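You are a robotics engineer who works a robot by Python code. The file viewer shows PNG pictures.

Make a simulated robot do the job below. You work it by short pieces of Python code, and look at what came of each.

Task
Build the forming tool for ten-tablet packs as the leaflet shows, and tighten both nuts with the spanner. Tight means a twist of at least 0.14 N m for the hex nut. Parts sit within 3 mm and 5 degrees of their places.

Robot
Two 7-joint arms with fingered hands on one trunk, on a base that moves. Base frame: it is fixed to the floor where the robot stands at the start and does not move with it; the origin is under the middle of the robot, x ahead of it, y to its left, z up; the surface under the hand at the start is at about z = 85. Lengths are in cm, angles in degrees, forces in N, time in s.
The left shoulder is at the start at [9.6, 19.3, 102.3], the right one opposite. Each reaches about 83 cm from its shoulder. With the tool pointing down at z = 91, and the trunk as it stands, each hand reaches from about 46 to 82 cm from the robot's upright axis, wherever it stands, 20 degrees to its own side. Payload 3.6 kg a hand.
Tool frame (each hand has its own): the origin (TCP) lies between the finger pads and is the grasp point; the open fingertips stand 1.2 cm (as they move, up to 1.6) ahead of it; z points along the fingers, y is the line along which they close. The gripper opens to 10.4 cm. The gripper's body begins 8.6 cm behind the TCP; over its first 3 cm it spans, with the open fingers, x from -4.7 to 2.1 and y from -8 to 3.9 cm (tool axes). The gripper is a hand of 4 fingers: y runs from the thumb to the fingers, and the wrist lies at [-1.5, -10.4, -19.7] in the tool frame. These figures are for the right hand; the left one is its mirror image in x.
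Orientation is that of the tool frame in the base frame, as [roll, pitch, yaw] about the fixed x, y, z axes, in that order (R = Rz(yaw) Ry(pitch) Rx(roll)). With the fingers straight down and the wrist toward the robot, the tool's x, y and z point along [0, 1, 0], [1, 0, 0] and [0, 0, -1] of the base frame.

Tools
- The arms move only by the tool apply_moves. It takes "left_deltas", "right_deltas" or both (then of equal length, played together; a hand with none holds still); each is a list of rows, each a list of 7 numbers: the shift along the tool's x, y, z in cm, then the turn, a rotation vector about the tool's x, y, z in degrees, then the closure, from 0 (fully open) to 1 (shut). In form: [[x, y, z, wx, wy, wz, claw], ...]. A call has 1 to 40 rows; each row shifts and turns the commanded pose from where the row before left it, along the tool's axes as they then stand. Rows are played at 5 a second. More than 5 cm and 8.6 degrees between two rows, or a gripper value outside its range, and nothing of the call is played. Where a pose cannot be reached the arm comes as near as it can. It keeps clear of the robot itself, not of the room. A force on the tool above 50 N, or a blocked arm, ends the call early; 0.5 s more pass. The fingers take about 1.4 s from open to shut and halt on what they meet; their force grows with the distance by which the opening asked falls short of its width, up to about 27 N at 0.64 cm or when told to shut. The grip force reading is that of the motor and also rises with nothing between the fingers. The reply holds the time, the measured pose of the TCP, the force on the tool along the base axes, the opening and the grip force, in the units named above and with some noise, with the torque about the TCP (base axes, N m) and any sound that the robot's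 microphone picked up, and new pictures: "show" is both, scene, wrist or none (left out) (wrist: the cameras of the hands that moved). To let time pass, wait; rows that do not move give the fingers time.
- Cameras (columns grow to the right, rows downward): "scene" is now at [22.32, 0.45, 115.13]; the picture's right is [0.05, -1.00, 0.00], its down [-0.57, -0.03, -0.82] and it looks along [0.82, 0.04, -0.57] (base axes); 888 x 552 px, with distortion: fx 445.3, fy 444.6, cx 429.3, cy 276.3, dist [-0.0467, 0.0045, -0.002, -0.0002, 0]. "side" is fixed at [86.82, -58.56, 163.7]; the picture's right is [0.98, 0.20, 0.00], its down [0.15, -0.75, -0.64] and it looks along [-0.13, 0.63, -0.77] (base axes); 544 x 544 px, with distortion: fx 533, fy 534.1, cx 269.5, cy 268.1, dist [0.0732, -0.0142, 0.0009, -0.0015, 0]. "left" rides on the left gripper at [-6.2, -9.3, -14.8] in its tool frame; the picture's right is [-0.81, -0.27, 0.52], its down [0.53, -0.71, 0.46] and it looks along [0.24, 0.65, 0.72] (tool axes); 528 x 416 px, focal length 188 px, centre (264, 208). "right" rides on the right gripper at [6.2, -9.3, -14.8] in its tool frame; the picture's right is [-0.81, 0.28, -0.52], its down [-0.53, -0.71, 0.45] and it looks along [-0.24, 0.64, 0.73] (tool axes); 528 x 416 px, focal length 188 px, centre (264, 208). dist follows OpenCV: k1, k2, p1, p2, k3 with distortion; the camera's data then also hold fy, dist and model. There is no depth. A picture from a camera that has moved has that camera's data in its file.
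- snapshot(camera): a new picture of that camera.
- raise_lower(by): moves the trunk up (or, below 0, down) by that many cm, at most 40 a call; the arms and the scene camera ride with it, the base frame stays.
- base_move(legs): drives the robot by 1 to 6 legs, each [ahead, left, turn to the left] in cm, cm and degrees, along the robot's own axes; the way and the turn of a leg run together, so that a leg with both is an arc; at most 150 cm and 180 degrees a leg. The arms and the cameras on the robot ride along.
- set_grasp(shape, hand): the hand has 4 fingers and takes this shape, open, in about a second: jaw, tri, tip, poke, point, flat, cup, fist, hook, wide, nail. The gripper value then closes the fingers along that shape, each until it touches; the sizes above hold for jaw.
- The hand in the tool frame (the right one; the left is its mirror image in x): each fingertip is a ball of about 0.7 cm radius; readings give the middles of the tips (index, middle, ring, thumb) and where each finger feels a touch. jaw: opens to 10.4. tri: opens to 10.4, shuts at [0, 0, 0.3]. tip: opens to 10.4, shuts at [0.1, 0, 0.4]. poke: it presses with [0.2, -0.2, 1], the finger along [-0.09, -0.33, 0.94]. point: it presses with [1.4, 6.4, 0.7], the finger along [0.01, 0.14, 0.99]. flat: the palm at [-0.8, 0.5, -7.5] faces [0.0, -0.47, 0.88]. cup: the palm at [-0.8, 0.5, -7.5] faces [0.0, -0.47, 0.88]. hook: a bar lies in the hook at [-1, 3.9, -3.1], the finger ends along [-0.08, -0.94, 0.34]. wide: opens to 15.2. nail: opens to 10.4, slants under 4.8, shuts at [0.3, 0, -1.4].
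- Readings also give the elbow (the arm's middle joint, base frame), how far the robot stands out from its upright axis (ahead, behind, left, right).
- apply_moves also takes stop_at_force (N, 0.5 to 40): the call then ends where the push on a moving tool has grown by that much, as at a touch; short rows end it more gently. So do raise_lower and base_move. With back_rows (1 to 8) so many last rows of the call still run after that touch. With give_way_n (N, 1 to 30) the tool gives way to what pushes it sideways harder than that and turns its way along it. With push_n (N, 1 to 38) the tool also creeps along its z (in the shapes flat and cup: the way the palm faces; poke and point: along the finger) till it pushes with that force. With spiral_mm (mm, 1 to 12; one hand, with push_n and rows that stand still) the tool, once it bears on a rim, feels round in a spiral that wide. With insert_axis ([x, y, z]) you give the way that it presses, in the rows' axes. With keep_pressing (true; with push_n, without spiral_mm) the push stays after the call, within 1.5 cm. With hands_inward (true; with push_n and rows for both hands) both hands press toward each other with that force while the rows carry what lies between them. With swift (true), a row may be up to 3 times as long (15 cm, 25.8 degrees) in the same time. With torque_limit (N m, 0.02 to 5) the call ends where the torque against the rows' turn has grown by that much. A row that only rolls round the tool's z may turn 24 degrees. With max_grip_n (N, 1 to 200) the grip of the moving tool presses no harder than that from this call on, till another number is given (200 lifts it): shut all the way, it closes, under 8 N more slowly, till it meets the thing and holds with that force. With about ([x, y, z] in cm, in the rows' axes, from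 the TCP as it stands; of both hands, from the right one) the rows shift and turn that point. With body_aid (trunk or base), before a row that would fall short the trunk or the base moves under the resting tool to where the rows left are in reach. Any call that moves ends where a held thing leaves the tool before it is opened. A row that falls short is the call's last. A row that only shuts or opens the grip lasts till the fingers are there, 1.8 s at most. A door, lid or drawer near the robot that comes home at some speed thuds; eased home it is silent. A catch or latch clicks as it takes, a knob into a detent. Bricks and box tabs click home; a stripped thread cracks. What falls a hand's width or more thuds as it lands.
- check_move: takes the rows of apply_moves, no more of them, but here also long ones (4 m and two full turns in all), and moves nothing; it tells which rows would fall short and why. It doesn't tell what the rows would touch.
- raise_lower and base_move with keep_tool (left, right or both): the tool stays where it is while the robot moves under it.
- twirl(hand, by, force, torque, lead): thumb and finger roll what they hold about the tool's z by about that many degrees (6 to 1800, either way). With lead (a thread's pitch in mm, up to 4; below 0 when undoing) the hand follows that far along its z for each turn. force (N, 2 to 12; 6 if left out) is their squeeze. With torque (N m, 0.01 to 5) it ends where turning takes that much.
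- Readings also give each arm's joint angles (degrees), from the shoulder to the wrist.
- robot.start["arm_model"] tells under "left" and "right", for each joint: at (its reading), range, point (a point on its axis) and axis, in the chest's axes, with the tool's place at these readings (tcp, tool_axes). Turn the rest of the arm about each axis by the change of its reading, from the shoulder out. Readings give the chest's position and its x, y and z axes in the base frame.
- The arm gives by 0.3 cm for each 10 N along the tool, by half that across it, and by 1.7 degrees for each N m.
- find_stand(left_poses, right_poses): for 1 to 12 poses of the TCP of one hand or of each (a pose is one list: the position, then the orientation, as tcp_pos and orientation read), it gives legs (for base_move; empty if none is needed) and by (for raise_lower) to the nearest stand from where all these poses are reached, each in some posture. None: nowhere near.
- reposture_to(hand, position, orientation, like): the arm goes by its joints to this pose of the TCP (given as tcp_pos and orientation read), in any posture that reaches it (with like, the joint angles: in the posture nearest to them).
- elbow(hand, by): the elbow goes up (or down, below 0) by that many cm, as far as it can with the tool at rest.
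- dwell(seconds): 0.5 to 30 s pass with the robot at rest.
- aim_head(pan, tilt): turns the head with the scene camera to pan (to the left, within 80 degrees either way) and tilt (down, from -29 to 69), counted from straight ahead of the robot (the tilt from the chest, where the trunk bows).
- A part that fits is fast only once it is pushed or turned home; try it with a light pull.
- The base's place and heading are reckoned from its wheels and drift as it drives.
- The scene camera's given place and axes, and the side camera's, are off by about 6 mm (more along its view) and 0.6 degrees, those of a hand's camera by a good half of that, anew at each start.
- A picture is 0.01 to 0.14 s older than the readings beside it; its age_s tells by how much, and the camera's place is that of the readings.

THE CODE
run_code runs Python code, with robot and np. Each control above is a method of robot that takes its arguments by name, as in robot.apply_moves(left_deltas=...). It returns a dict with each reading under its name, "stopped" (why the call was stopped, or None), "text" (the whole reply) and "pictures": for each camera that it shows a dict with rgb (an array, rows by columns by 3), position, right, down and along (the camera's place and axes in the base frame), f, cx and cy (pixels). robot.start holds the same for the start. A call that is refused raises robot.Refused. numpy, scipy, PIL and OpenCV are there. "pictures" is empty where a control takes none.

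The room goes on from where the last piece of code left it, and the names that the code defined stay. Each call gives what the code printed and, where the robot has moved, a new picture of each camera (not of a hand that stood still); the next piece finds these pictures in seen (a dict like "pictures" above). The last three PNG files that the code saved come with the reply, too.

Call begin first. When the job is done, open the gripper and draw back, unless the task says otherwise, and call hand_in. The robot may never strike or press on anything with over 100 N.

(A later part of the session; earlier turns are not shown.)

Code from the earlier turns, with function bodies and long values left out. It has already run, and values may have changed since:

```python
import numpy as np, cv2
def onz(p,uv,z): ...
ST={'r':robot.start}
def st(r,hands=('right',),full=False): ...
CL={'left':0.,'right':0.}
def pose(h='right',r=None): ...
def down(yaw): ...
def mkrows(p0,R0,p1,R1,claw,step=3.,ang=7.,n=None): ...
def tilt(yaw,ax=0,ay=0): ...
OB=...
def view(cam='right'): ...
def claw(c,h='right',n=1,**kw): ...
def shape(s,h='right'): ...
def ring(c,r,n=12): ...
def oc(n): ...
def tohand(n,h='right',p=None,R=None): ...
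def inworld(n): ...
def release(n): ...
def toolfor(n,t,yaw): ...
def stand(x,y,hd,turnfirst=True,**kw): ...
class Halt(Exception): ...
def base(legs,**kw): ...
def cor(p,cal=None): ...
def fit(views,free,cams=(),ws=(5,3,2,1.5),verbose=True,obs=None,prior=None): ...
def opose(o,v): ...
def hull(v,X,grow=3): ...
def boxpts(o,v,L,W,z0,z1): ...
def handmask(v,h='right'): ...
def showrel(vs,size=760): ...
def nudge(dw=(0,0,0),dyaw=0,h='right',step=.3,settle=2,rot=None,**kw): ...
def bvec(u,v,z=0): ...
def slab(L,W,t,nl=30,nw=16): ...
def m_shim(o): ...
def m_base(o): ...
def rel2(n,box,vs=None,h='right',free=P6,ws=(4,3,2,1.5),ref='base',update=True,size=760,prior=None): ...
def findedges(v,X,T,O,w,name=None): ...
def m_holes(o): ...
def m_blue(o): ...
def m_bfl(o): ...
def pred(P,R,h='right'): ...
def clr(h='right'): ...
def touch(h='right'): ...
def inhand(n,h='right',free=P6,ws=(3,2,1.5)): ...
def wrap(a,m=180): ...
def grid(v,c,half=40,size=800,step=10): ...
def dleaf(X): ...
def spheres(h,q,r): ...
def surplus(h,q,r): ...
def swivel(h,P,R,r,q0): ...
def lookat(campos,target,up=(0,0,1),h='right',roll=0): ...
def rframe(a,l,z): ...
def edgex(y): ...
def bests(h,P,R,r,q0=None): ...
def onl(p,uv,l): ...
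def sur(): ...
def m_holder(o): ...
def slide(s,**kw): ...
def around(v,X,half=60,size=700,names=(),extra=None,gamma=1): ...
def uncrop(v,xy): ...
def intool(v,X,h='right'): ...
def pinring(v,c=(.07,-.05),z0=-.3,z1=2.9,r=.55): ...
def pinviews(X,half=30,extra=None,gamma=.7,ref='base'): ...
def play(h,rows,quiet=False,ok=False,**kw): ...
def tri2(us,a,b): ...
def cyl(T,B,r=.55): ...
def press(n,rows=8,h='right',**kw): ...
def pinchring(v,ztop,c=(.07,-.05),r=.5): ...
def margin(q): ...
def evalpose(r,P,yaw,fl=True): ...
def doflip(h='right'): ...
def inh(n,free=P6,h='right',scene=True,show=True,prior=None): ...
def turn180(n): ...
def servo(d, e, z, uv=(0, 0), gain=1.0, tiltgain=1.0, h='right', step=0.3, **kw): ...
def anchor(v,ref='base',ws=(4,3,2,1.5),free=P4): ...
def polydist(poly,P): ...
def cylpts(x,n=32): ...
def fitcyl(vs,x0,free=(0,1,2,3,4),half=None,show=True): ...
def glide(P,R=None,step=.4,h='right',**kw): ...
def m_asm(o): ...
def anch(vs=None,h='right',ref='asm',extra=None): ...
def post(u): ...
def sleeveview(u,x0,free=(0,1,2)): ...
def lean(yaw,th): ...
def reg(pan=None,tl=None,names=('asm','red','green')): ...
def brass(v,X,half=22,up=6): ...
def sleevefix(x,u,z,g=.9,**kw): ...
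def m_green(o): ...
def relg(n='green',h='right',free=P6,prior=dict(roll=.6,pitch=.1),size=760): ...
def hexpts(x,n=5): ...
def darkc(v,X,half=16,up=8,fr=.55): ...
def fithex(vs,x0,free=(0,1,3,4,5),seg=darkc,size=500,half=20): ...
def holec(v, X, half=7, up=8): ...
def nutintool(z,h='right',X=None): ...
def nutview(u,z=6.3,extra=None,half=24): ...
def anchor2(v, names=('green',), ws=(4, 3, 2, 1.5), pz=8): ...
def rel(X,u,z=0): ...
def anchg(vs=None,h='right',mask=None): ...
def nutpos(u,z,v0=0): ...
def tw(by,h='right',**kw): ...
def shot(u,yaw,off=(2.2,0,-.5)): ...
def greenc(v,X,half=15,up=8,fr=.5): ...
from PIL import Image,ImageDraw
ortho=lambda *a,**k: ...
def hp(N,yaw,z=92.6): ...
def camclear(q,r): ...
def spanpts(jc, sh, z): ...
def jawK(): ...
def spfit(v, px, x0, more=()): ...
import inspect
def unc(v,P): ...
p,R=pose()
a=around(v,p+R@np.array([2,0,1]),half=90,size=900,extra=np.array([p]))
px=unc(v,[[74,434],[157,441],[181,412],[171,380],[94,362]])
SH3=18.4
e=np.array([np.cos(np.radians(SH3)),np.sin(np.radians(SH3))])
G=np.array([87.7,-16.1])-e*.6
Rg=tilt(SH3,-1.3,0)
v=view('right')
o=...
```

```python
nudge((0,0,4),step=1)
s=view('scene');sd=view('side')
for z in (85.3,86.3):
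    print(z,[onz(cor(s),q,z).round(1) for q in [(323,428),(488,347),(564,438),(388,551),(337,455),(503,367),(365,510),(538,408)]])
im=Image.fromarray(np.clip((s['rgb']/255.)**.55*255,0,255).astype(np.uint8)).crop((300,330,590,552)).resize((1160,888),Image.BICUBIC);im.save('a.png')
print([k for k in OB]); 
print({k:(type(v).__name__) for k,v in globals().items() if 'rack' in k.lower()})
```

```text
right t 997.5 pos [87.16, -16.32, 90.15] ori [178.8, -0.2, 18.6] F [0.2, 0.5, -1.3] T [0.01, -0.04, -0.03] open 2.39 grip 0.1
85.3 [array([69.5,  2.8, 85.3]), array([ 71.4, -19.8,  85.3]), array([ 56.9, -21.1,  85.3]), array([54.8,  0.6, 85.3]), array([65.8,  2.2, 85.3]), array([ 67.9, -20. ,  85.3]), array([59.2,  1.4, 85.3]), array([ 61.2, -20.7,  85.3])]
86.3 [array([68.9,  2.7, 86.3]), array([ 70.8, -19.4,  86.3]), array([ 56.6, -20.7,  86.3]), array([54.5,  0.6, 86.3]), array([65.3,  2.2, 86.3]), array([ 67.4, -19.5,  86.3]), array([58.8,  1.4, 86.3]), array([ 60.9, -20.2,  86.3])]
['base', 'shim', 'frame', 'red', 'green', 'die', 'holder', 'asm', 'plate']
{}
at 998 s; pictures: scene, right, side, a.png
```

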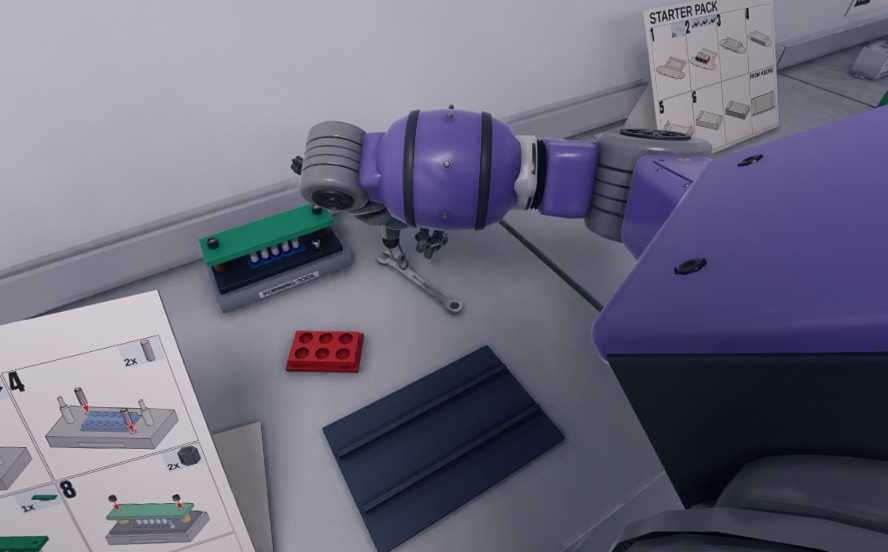

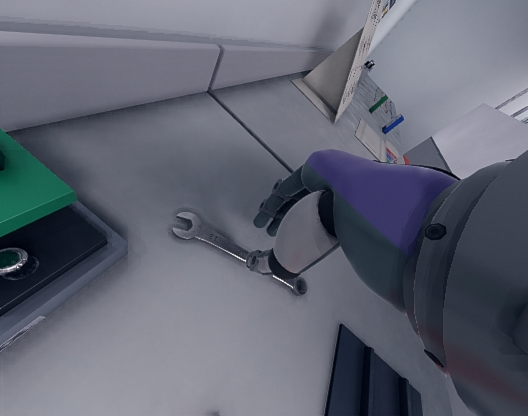

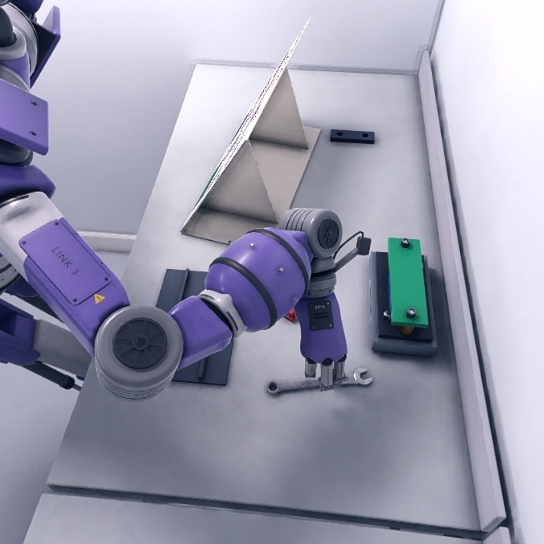

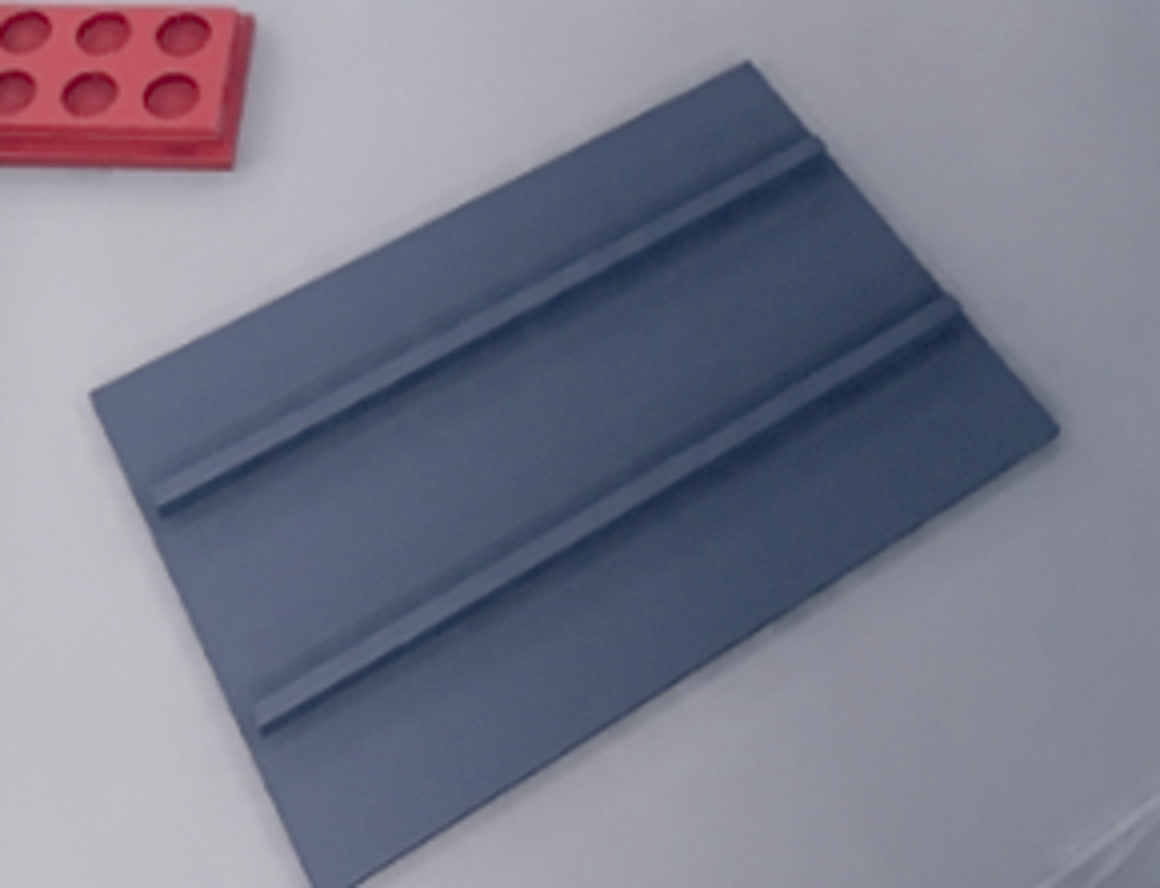

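```python
RK=np.array([64.0,-15.0])
p,R=pose()
rows=mkrows(p,R,np.r_[RK,86.2],down(5.4),CL['right'],4,7)
print(robot.check_move(right_deltas=rows)['text'][:600])
shape('nail');claw(.75,n=2,max_grip_n=5)
Rg=tilt(SH3,-1,0)
P=G-e*.25
glide(np.r_[P,86.0],Rg,step=1)
glide(np.r_[P,84.7],Rg,step=.3,stop_at_force=3,ok=True)
press(4,rows=8);print(pose()[0])
v=view('right')
o=ortho(v,G+e*2,85.45,SH3,14,8,70,pts=np.array([pose()[0]+pose()[1]@np.array(t) for t in np.array(ST['r']['right_fingertips'])[[0,3]]]))
Image.fromarray(o).save('a.png')
```

```text
right hand would fall short: row 5, 6 (row 5: joint 6, 7 at its end (1 is at the shoulder); short by 1.7 cm and 1.0 degrees; another posture of the arm reaches the last pose; with body_aid the robot looks for a place from which the rows are in reach)
right fingertips at the last pose, as now bent (base frame): [[65.0, -16.9, 85.7], [63.3, -17.0, 85.7], [61.5, -14.6, 91.6], [63.8, -13.1, 85.8]]
right t 1000.7 pos [87.15, -16.33, 90.13] ori [178.8, -0.2, 18.6] F [-0.3, 0.3, -0.3] T [0.02, 0.01, -0.03] open 2.63 grip 0.0
right t 1002.2 pos [86.84, -16.36, 85.9] ori [178.8, -0.2, 18.6] F [-0.2, -0.9, 0.4] T [0.01, 0.02, -0.04] open 2.63 grip 0.1
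right t 1003.8 pos [87.01, -16.25, 84.82] ori [179.2, 0.2, 18.1] F [-0.3, -0.7, 0.1] T [0.01, 0.02, 0.0] open 2.63 grip 0.1
right t 1005.6 pos [87.0, -16.36, 84.26] ori [179.1, 0.0, 18.0] F [0.7, 0.8, 5.2] T [0.02, 0.0, 0.04] open 2.56 grip 0.0
tips [[0.25, 1.91, -1.43], [-0.83, -0.44, -4.67], [-2.49, -0.71, -5.49], [0.21, -2.07, -1.45]] touch [[0.53, 1.57, -0.69], None, None, [0.06, -2.14, -0.7]] F [0.01, -0.09, 2.36] T [0.02, 0.0, 0.04] grip 0.0 open 2.56
[ 87.   -16.36  84.26]
at 1006 s; pictures: scene, right, side, a.png
```

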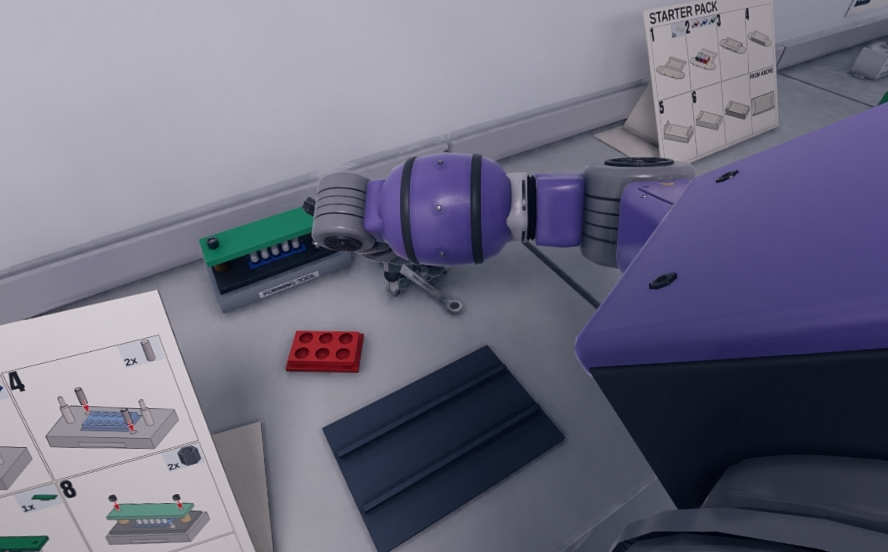

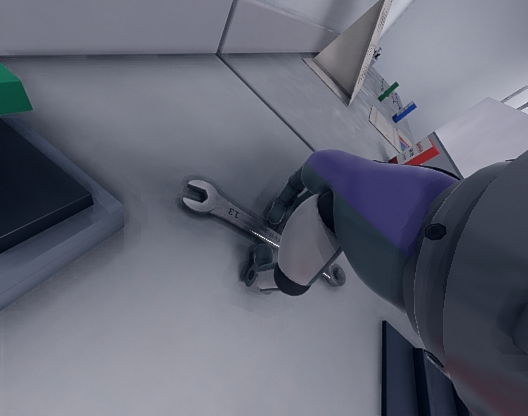

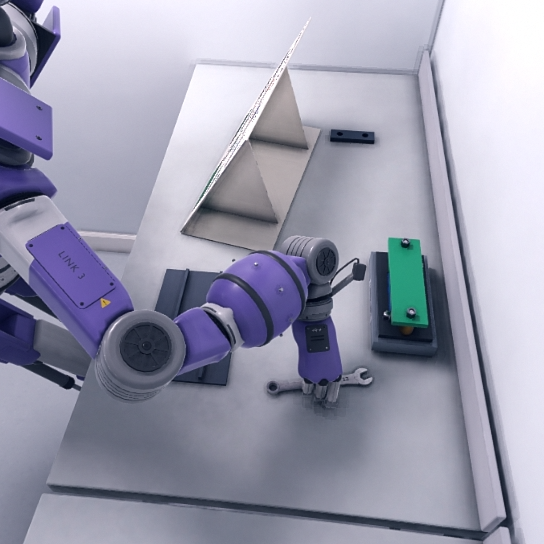

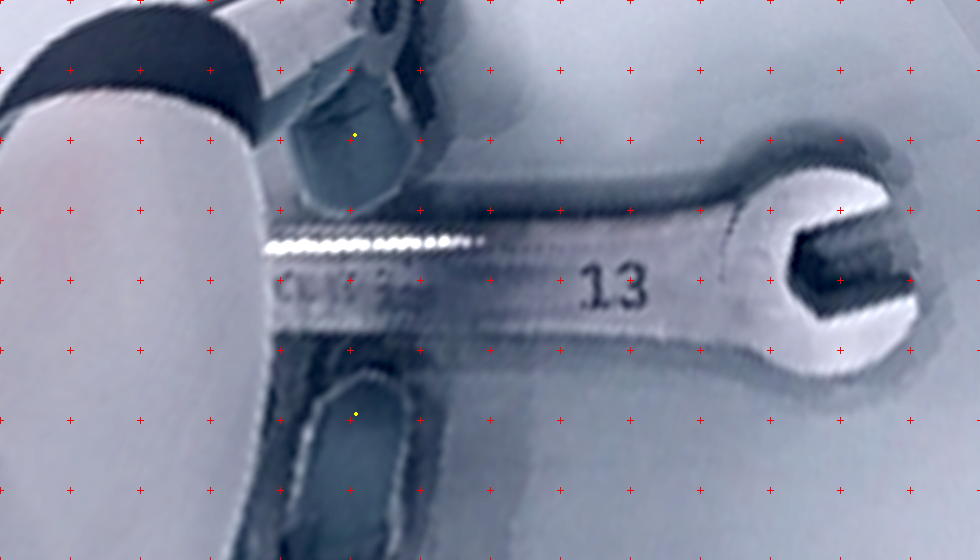

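```python
p,R=pose()
for (xy,yw) in [((64.3,-16),12),((64.3,-16),18),((64.3,-16),24),((63.6,-9),12),((63.6,-9),18)]:
    rows=mkrows(p,R,np.r_[p[:2],87],R,.75,4,7)+mkrows(np.r_[p[:2],87],R,np.r_[xy,87],down(yw),.75,4,7)+mkrows(np.r_[xy,87],down(yw),np.r_[xy,85.2],down(yw),.75,4,7)
    print(xy,yw,robot.check_move(right_deltas=rows)['text'][:260])
print(ST['r']['right_joint angles'],[j['range'] for j in robot.start['arm_model']['right']['joints']] if 'joints' in robot.start['arm_model']['right'] else robot.start['arm_model']['right'].keys())
```

```text
(64.3, -16) 12 right hand would fall short: row 7 (row 7: joint 6, 7 at its end (1 is at the shoulder); short by 2.6 cm and 1.0 degrees; another posture of the arm reaches the last pose; with body_aid the robot looks for a place from which the rows are in reach)
right finger
(64.3, -16) 18 right hand would fall short: row 7 (row 7: joint 4, 6, 7 at its end (1 is at the shoulder); short by 0.7 cm and 0.0 degrees; another posture of the arm reaches the last pose; with body_aid the robot looks for a place from which the rows are in reach)
right fin
(64.3, -16) 24 right hand would fall short: row 7 (row 7: joint 4, 6 at its end (1 is at the shoulder); short by 0.9 cm and 0.0 degrees; another posture of the arm reaches the last pose; with body_aid the robot looks for a place from which the rows are in reach)
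right finger
(63.6, -9) 12 right hand would fall short: row 7, 8 (row 7: joint 6, 7 at its end (1 is at the shoulder); short by 3.6 cm and 1.0 degrees; another posture of the arm reaches the last pose; with body_aid the robot looks for a place from which the rows are in reach)
right fin
(63.6, -9) 18 right hand would fall short: row 7, 8 (row 7: joint 6, 7 at its end (1 is at the shoulder); short by 2.3 cm and 0.0 degrees; another posture of the arm reaches the last pose; with body_aid the robot looks for a place from which the rows are in reach)
right fin
[67.6, 56.2, -58.0, 94.9, 35.9, -108.0, 127.3] dict_keys(['at', 'range', 'point', 'axis', 'slides', 'tcp', 'tool_axes'])
at 1006 s; pictures: scene, side
```

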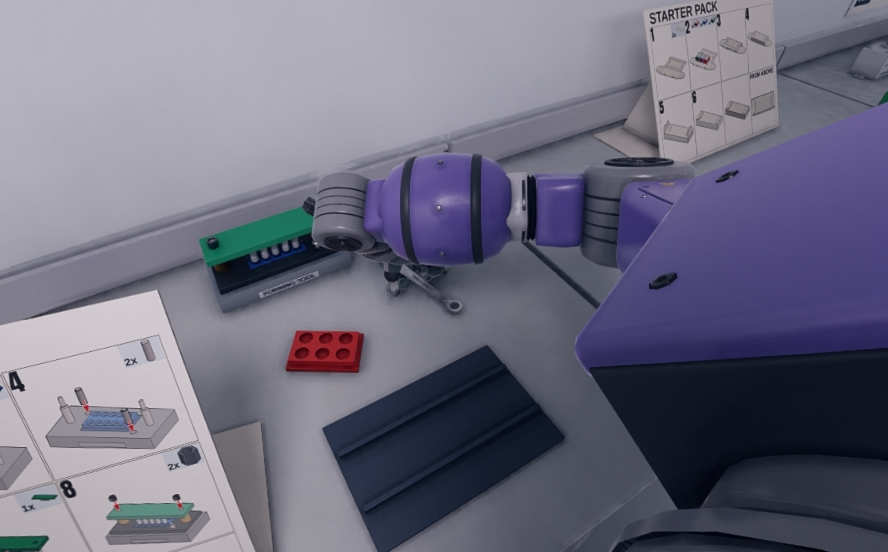

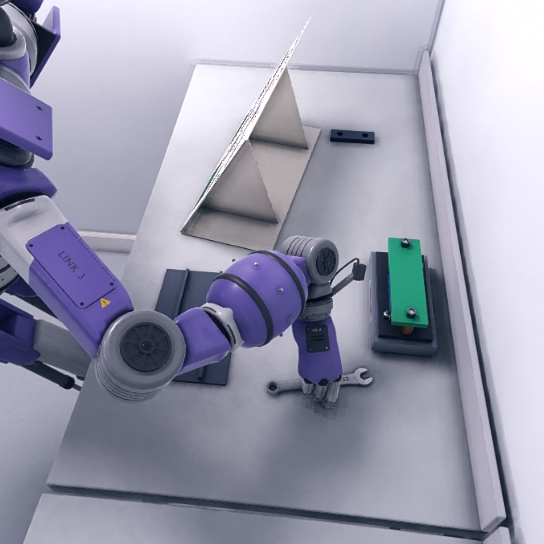

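```python
nudge((0,0,2.5),step=.8)
r=robot.base_move(legs=[[-10,0,0]],keep_tool='right');ST['r']=r;st(r,('right',));print(r['stopped'],r['robot x, y, heading'] if 'robot x, y, heading' in r else '')
p,R=pose()
for (xy,yw) in [((64.3,-16),6),((64.3,-16),12),((64.3,-16),18)]:
    rows=mkrows(p,R,np.r_[xy,87],down(yw),.75,4,7)+mkrows(np.r_[xy,87],down(yw),np.r_[xy,85.2],down(yw),.75,4,7)
    print(xy,yw,robot.check_move(right_deltas=rows)['text'][:200])
v=view('right')
o=ortho(v,G+e*2,85.45,SH3,14,8,70,pts=np.array([np.r_[G,85.45]]))
Image.fromarray(o).save('a.png');print(ST['r']['right_joint angles'])
```

```text
right t 1006.9 pos [86.92, -16.5, 86.53] ori [179.2, 0.1, 18.0] F [0.2, 0.7, -0.4] T [-0.03, -0.01, 0.0] open 2.68 grip 0.0
right t 1009.7 pos [86.93, -16.49, 86.5] ori [179.2, 0.2, 18.0] F [-1.1, 0.2, -0.1] T [-0.01, -0.01, 0.03] open 2.68 grip 0.1
None [18.92, -3.1, 25.2]
(64.3, -16) 6 every row is in reach
right fingertips at the last pose, as now bent (base frame): [[64.8, -18.0, 86.6], [63.4, -15.6, 89.9], [61.8, -15.5, 90.7], [64.3, -13.8, 86.6]]
(64.3, -16) 12 every row is in reach
right fingertips at the last pose, as now bent (base frame): [[65.0, -18.0, 86.6], [63.4, -15.7, 89.9], [61.8, -15.8, 90.7], [64.1, -13.9, 86.6]]
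(64.3, -16) 18 every row is in reach
right fingertips at the last pose, as now bent (base frame): [[65.2, -17.9, 86.6], [63.4, -15.9, 89.9], [61.8, -16.1, 90.7], [63.9, -13.9, 86.6]]
[80.7, 40.7, -58.5, 66.9, 30.0, -104.3, 113.4]
at 1010 s; pictures: scene, right, left, side, a.png
```

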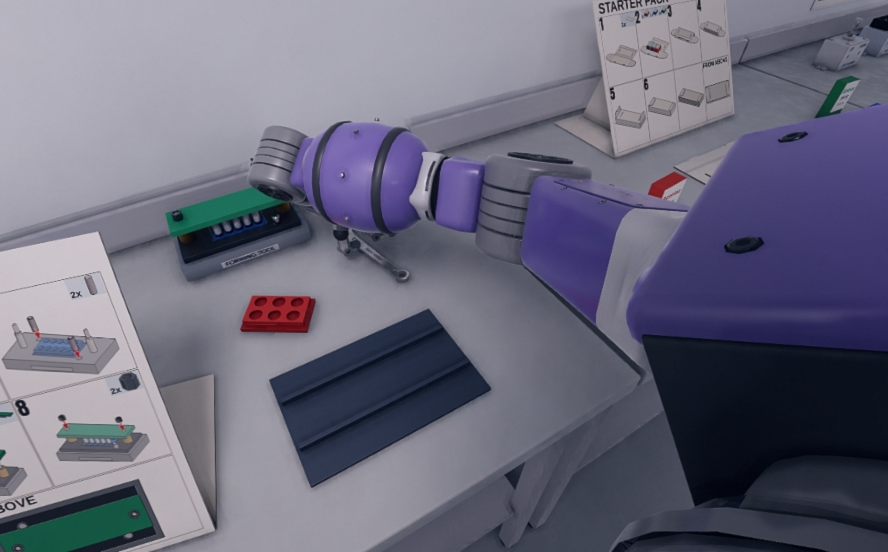

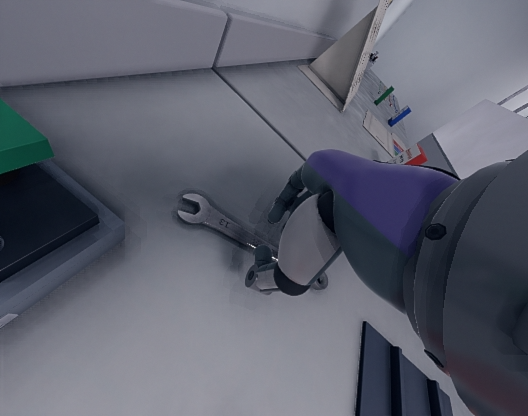

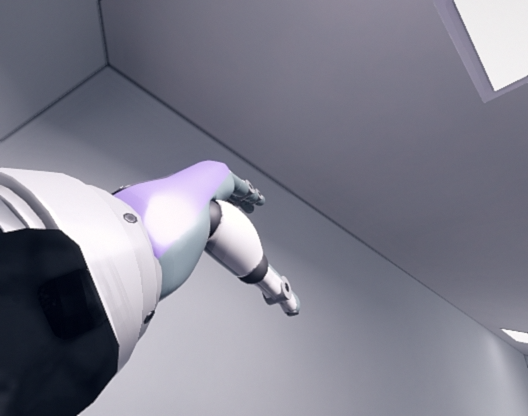

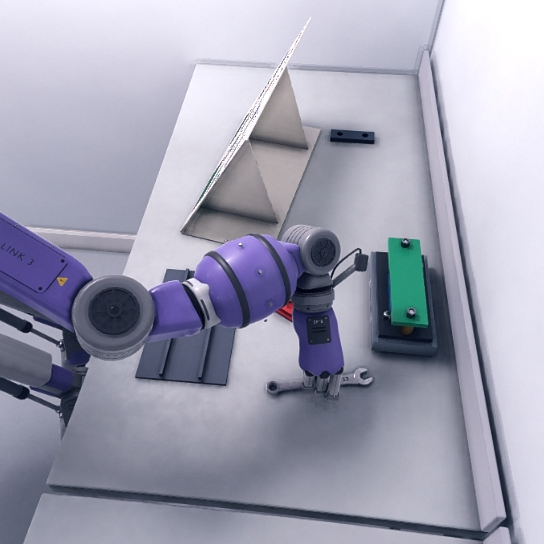

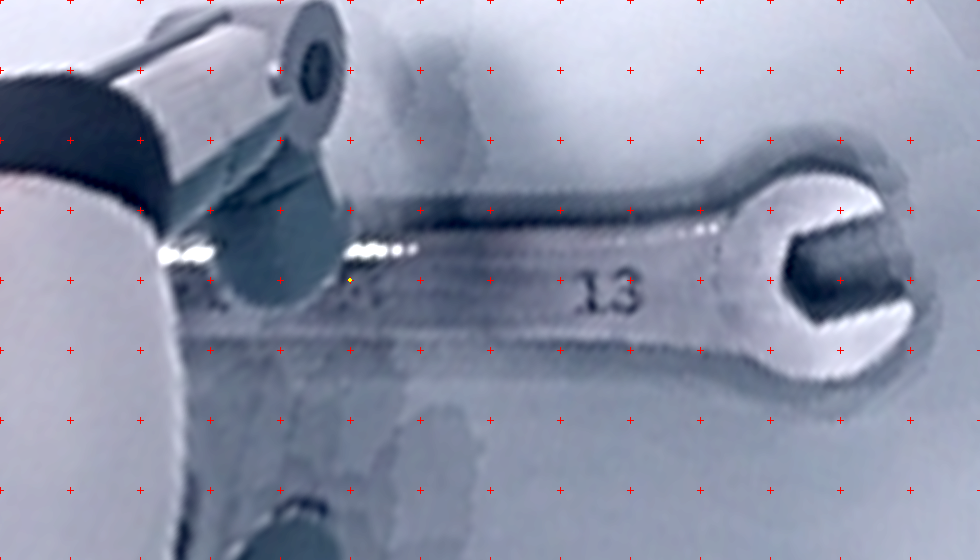

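```python
s=view('scene');sd=view('side')
# rib ends: scene and side
for a_,b_ in [((443,328),(202,377)),((467,361),(163,373))]:
    print(onz(cor(s),a_,86.1).round(2),onz(cor(sd),b_,86.1).round(2))
P=G-e*.2
glide(np.r_[P,84.7],Rg,step=.3,stop_at_force=3,ok=True)
press(4,rows=8);print(pose()[0])
r=play('right',[[0,0,0,0,0,0,1]]*8,push_n=3,max_grip_n=5,ok=True);touch()
nudge((0,0,2.3),step=.4,settle=1);touch()
v=view('right');p,R=pose()
a=around(v,p+R@np.array([2,0,-.7]),half=100,size=900,extra=np.array([p]))
Image.fromarray(a).save('a.png')
```

```text
[ 67.11 -19.91  86.1 ] [ 68.2  -20.04  86.1 ]
[ 61.1  -20.29  86.1 ] [ 61.8  -20.57  86.1 ]
right t 1011.6 pos [87.02, -16.26, 84.77] ori [179.1, 0.3, 18.4] F [-0.4, 0.0, 0.2] T [-0.02, 0.02, 0.0] open 2.68 grip 0.0
right t 1013.7 pos [87.0, -16.31, 84.25] ori [179.1, -0.1, 18.5] F [-0.9, 0.2, 3.0] T [-0.01, -0.01, -0.01] open 2.66 grip 0.1
tips [[0.19, 2.04, -1.32], [-0.83, -0.44, -4.67], [-2.49, -0.71, -5.49], [0.31, -2.11, -1.62]] touch [[0.63, 1.59, -0.69], None, None, [0.02, -2.21, -0.79]] F [-0.27, -0.02, 2.84] T [-0.01, -0.01, -0.01] grip 0.1 open 2.66
[ 87.   -16.31  84.25]
right t 1015.7 pos [86.99, -16.29, 84.3] ori [179.1, -0.1, 18.5] F [0.4, -0.4, 2.6] T [-0.02, -0.01, -0.02] open 0.8 grip 4.9
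tips [[0.31, 0.98, -1.38], [-0.85, -0.4, -5.5], [-2.52, -0.73, -6.19], [0.31, -1.2, -1.51]] touch [[0.36, 0.61, -1.24], None, None, [0.32, -0.82, -1.27]] F [-0.16, -0.19, 3.26] T [-0.02, -0.01, -0.02] grip 4.9 open 0.8
right t 1017.2 pos [86.99, -16.36, 86.58] ori [179.2, 0.0, 18.5] F [0.0, 0.2, -1.7] T [0.03, -0.03, -0.01] open 0.6 grip 4.9
tips [[0.4, 0.76, -1.41], [-0.91, -0.3, -5.66], [-2.53, -0.52, -6.43], [0.23, -1.35, -1.38]] touch [[0.3, 0.33, -1.07], None, None, [0.31, -0.85, -0.76]] F None T [0.03, -0.03, -0.01] grip 4.9 open 0.6
at 1017 s; pictures: scene, right, side, a.png
```

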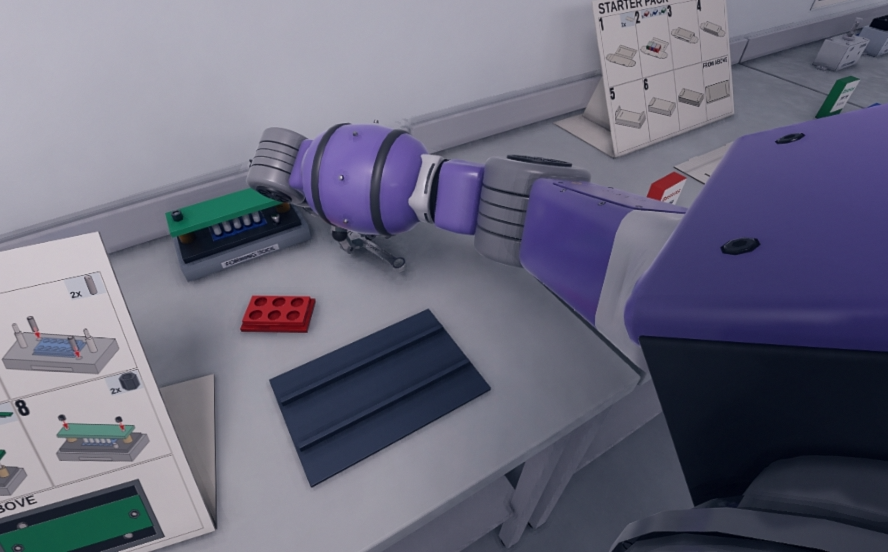

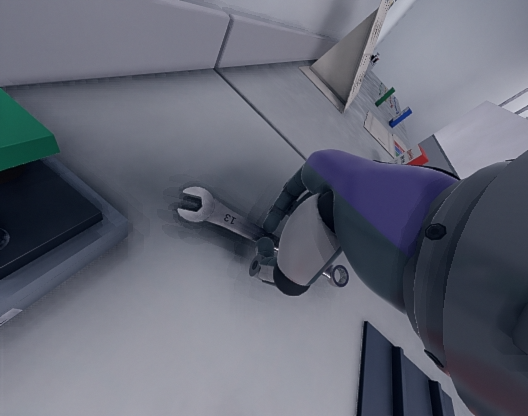

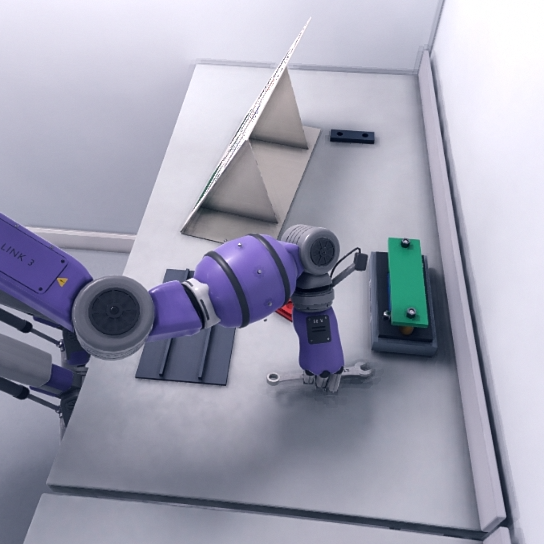

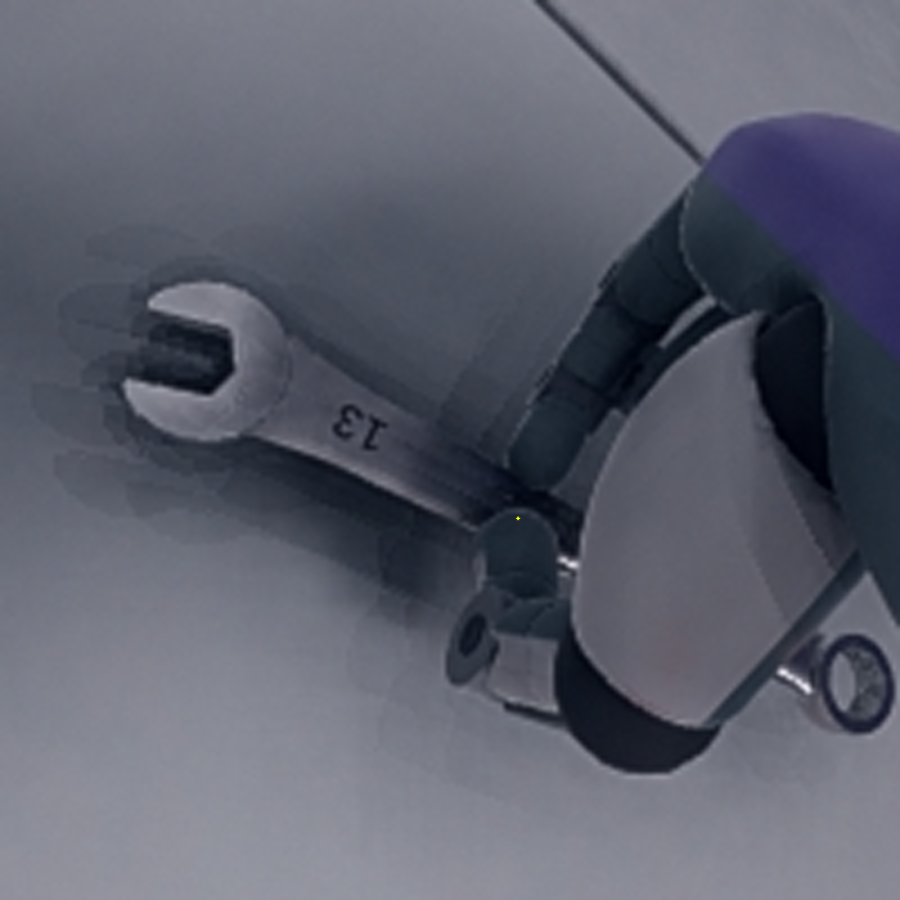

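```python
glide([80,-16,87.1],tilt(12,-1,0),step=1.2)
glide([64.2,-14.8,87.1],tilt(2,-1,0),step=1.2);touch()
v=view('right');p,R=pose()
o=ortho(v,(66,-14.5),86.15,5.4,18,10,55,pts=np.array([p+R@np.array([.3,-.3,0])*[1,1,0]])*[1,1,0]+[0,0,86.15])
Image.fromarray(o).save('a.png')
```

```text
right t 1019.1 pos [80.13, -15.87, 86.95] ori [178.9, 0.0, 11.8] F [0.7, 0.6, -1.1] T [0.01, 0.03, -0.01] open 0.57 grip 5.1
right t 1022.1 pos [65.86, -15.28, 87.11] ori [179.1, -0.1, 3.4] F [-0.6, 1.0, -0.2] T [0.0, -0.01, -0.01] open 0.57 grip 5.1
tips [[0.4, 0.76, -1.41], [-0.91, -0.3, -5.66], [-2.53, -0.52, -6.43], [0.23, -1.35, -1.38]] touch [[0.36, 0.25, -1.14], None, None, [0.31, -0.88, -0.69]] F None T [0.0, -0.01, -0.01] grip 5.1 open 0.57
at 1022 s; pictures: scene, right, side, a.png
```

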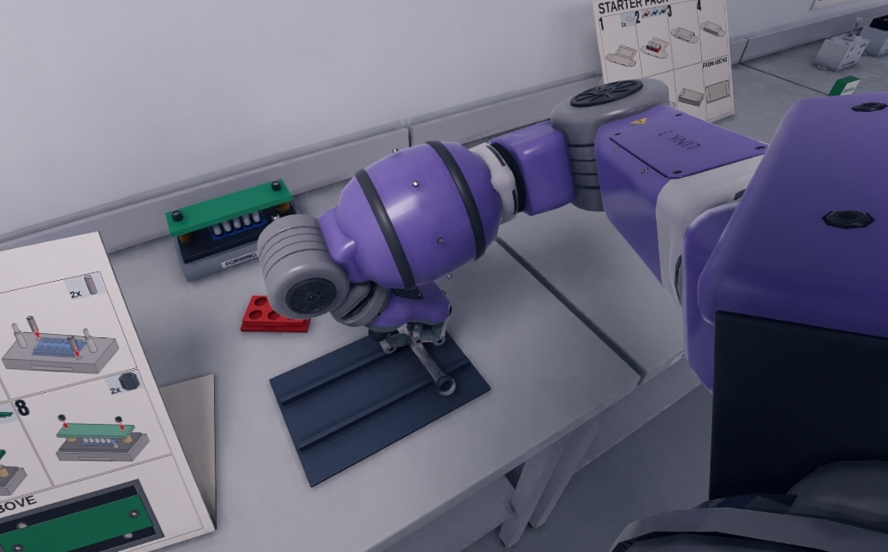

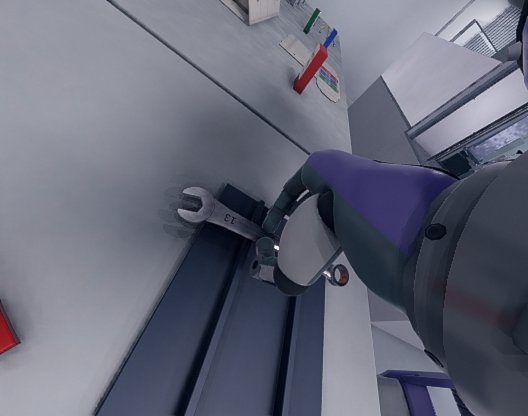

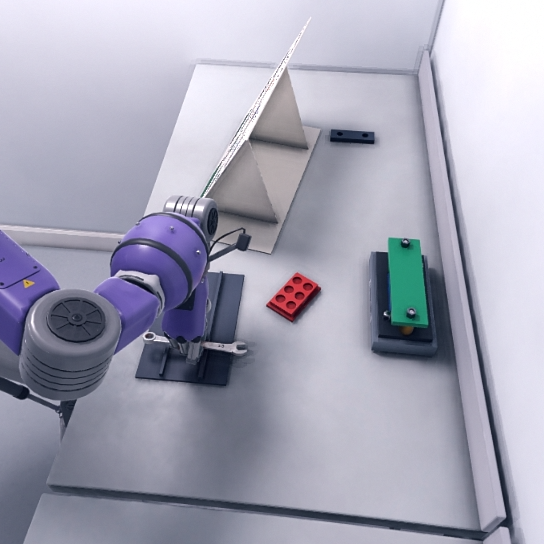

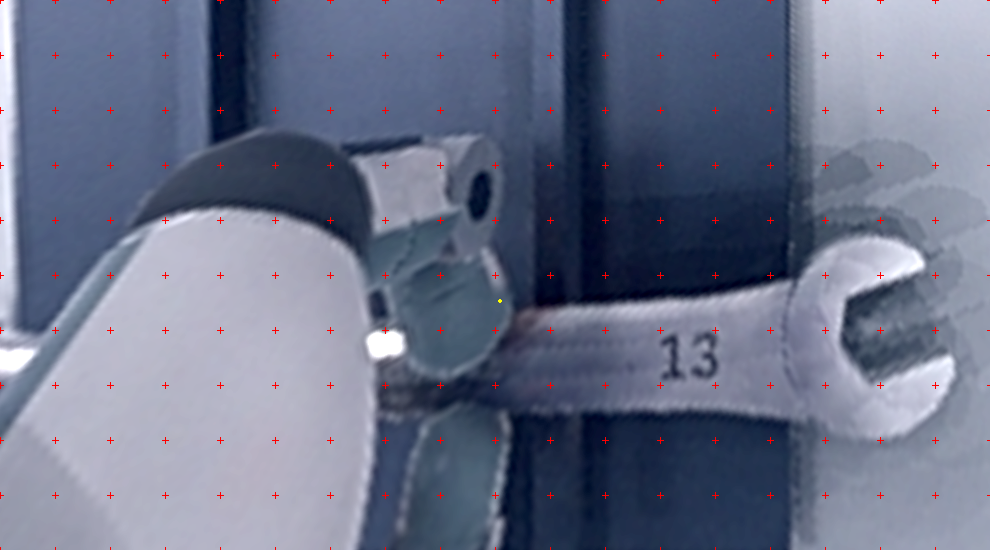

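```python
print(ST['r']['text'][-1100:]);print(robot.start['arm_model']['right']['range'])
p,R=pose()
for yw in (5,8,12):
    rows=mkrows(p,R,[63.6,-15.3,87.1],tilt(yw,-1,0),1,.5,2)+mkrows(np.array([63.6,-15.3,87.1]),tilt(yw,-1,0),[63.6,-15.3,85.3],tilt(yw,-1,0),1,.5,2)
    print(yw,robot.check_move(right_deltas=rows)['text'][:200])
```

```text
5.93, 0.16]]
left_joint angles: [161.9, 4.4, 14.1, 34.2, 59.8, -62.0, 29.2]
left_elbow: [31.6, 27.83, 146.13]
right_tcp_pos: [65.86, -15.28, 87.11]
right_orientation: [179.1, -0.1, 3.4]
right_force: [-0.6, 1.0, -0.2]
right_ft_torque: [0.0, -0.01, -0.01]
right_opening: 0.57
right_grip_force: 5.1
right_shape: nail
right_fingertips: [[0.4, 0.76, -1.41], [-0.91, -0.3, -5.66], [-2.53, -0.52, -6.43], [0.23, -1.35, -1.38]]
right_touch: [[0.36, 0.25, -1.14], -, -, [0.31, -0.88, -0.69]]
right_joint angles: [91.8, 56.6, -91.2, 115.4, 65.3, -115.3, 172.6]
right_elbow: [59.25, -32.3, 113.6]
right hand out of reach, approached as far as the arm can: row 13 (row 13: joint 6, 7 at its end (1 is at the shoulder); short by 0.7 cm and 1.0 degrees)
right joints allow a turn about the tool's z of: [0.0, -140.0]
trunk travel left (down, up): [-44.3, 9.3]
robot x, y, heading: [18.9, -3.11, 25.2]
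stands out: [49.2, 26.0, 34.4, 50.2]
chest position: [22.56, -1.27, 122.03]
chest axes: [[0.825, 0.3905, -0.4086], [-0.4278, 0.9039, 0.0001], [0.3693, 0.1747, 0.9127]]
head pan, tilt: [-50.1, 44.1]
stops so far: 1
[[-66.0, 170.0], [-23.0, 147.0], [-147.0, 147.0], [2.0, 144.0], [-164.0, 164.0], [-115.0, 115.0], [-172.0, 172.0]]
5 right hand would fall short: row 2, 4 (row 2: joint 6, 7 at its end (1 is at the shoulder); short by 0.6 cm and 0.0 degrees; another posture of the arm reaches the last pose; with body_aid the robot l
8 right hand would fall short: row 5 (row 5: joint 6, 7 at its end (1 is at the shoulder); short by 0.6 cm and 1.0 degrees; another posture of the arm reaches the last pose; with body_aid the robot look
12 every row is in reach
right fingertips at the last pose, as now bent (base frame): [[64.2, -15.8, 86.7], [62.7, -14.9, 91.0], [61.1, -15.0, 91.7], [63.5, -13.7, 86.7]]
at 1022 s; pictures: scene, side
```

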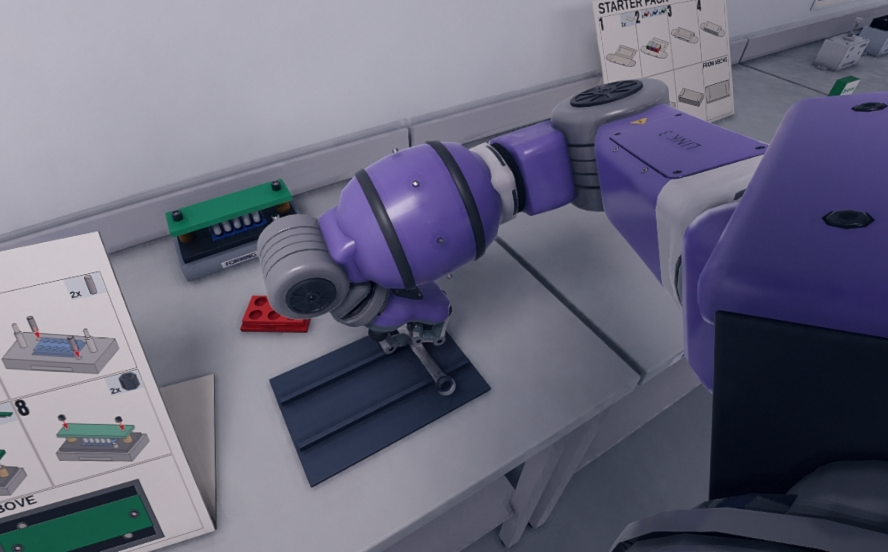

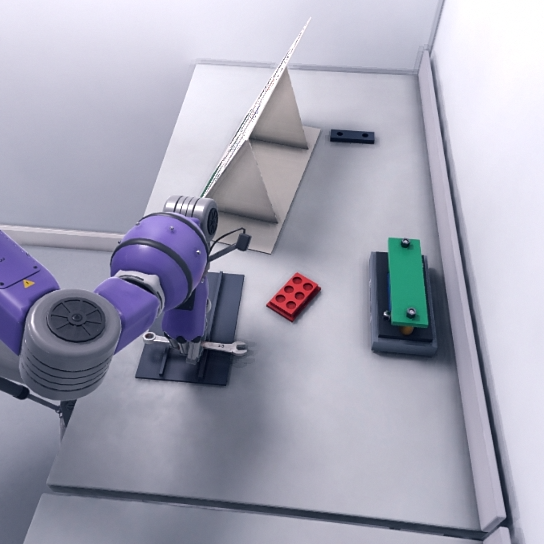

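```python
r=robot.elbow(hand='right',by=8);ST['r']=r;st(r,('right',));print(r['right_joint angles'],r['right_elbow']);touch()
glide([63.6,-15.3,87.0],tilt(6,-1,0),step=.5);print(ST['r']['right_joint angles'])
r=glide([63.6,-15.3,85.4],step=.15,stop_at_force=2.5,ok=True);touch()
v=view('right');p,R=pose()
o=ortho(v,(66,-14.5),86.15,5.4,18,10,55,pts=np.array([p+R@np.array([.3,-.3,0])*[1,1,0]])*[1,1,0]+[0,0,86.15])
Image.fromarray(o).save('a.png')
```

```text
right t 1022.5 pos [65.86, -15.27, 87.1] ori [179.1, 0.0, 3.4] F [-0.5, 0.1, -0.3] T [0.02, 0.01, 0.0] open 0.57 grip 5.0
[91.8, 56.6, -91.2, 115.3, 65.4, -115.3, 172.5] [59.25, -32.3, 113.6]
tips [[0.37, 0.96, -1.4], [-0.91, -0.3, -5.66], [-2.53, -0.52, -6.43], [0.21, -1.41, -1.5]] touch [[0.29, 0.35, -1.12], None, None, [0.16, -0.89, -0.69]] F None T [0.02, 0.01, 0.0] grip 5.0 open 0.57
right t 1023.4 pos [65.22, -15.32, 86.97] ori [179.3, 0.4, 4.4] F [-0.3, 0.5, -0.3] T [0.02, 0.01, -0.01] open 0.59 grip 5.0
[91.4, 57.1, -91.3, 117.0, 65.2, -115.2, 172.5]
right t 1025.4 pos [64.55, -15.31, 86.16] ori [179.6, 0.8, 4.9] F [-0.4, 0.0, -1.0] T [0.02, 0.0, 0.02] open 0.59 grip 5.4
tips [[0.37, 0.96, -1.4], [-0.91, -0.3, -5.66], [-2.53, -0.52, -6.43], [0.23, -1.33, -1.42]] touch [[0.32, 0.35, -1.07], None, None, [0.05, -0.93, -0.66]] F None T [0.02, 0.0, 0.02] grip 5.4 open 0.59
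at 1025 s; pictures: scene, right, side, a.png
```

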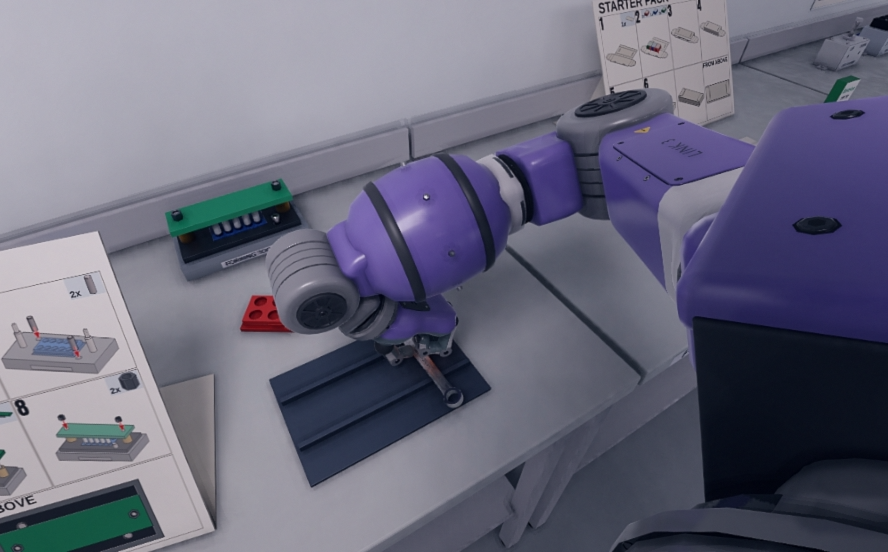

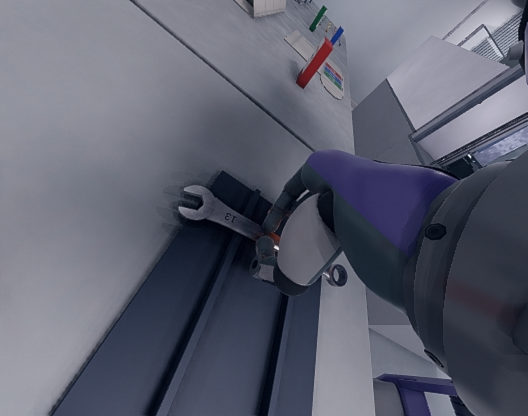

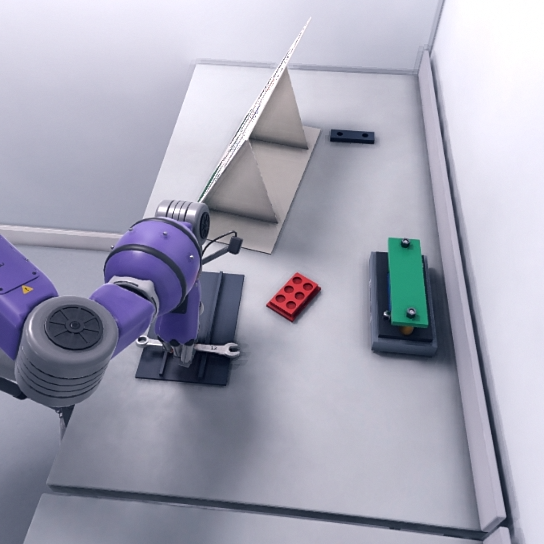

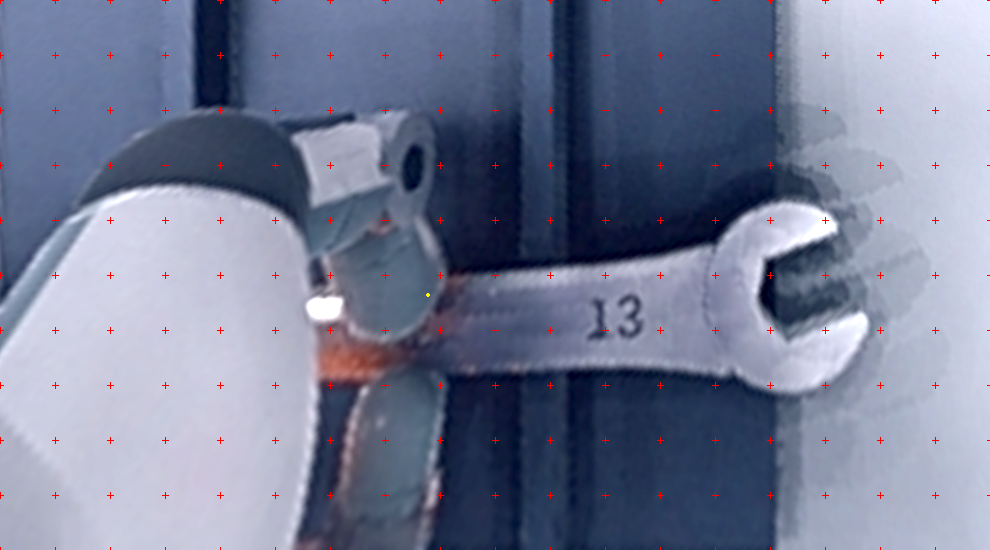

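```python
p,R=pose()
glide(p+[0,0,.5],tilt(13,-1,0),step=.5);print(ST['r']['right_joint angles'])
r=robot.elbow(hand='right',by=8);ST['r']=r;st(r,('right',));print(r['right_joint angles'],r['right_elbow']);touch()
```

```text
right t 1026.9 pos [64.71, -15.34, 86.58] ori [178.7, -0.2, 13.0] F [-0.3, -0.1, -0.8] T [0.01, 0.02, -0.01] open 0.59 grip 5.1
[89.7, 58.2, -91.7, 121.7, 58.8, -115.4, 167.6]
right t 1028.0 pos [64.74, -15.31, 86.54] ori [178.7, -0.2, 13.0] F [0.7, -0.5, -0.5] T [0.02, -0.05, 0.02] open 0.59 grip 5.0
[104.2, 56.5, -109.4, 121.5, 64.5, -107.6, 172.0] [60.09, -31.6, 117.07]
tips [[0.37, 0.96, -1.4], [-0.91, -0.3, -5.66], [-2.53, -0.52, -6.43], [0.23, -1.33, -1.42]] touch [[0.29, 0.39, -1.09], None, None, [0.11, -0.91, -0.66]] F None T [0.02, -0.05, 0.02] grip 5.0 open 0.59
at 1028 s; pictures: scene, right, side
```

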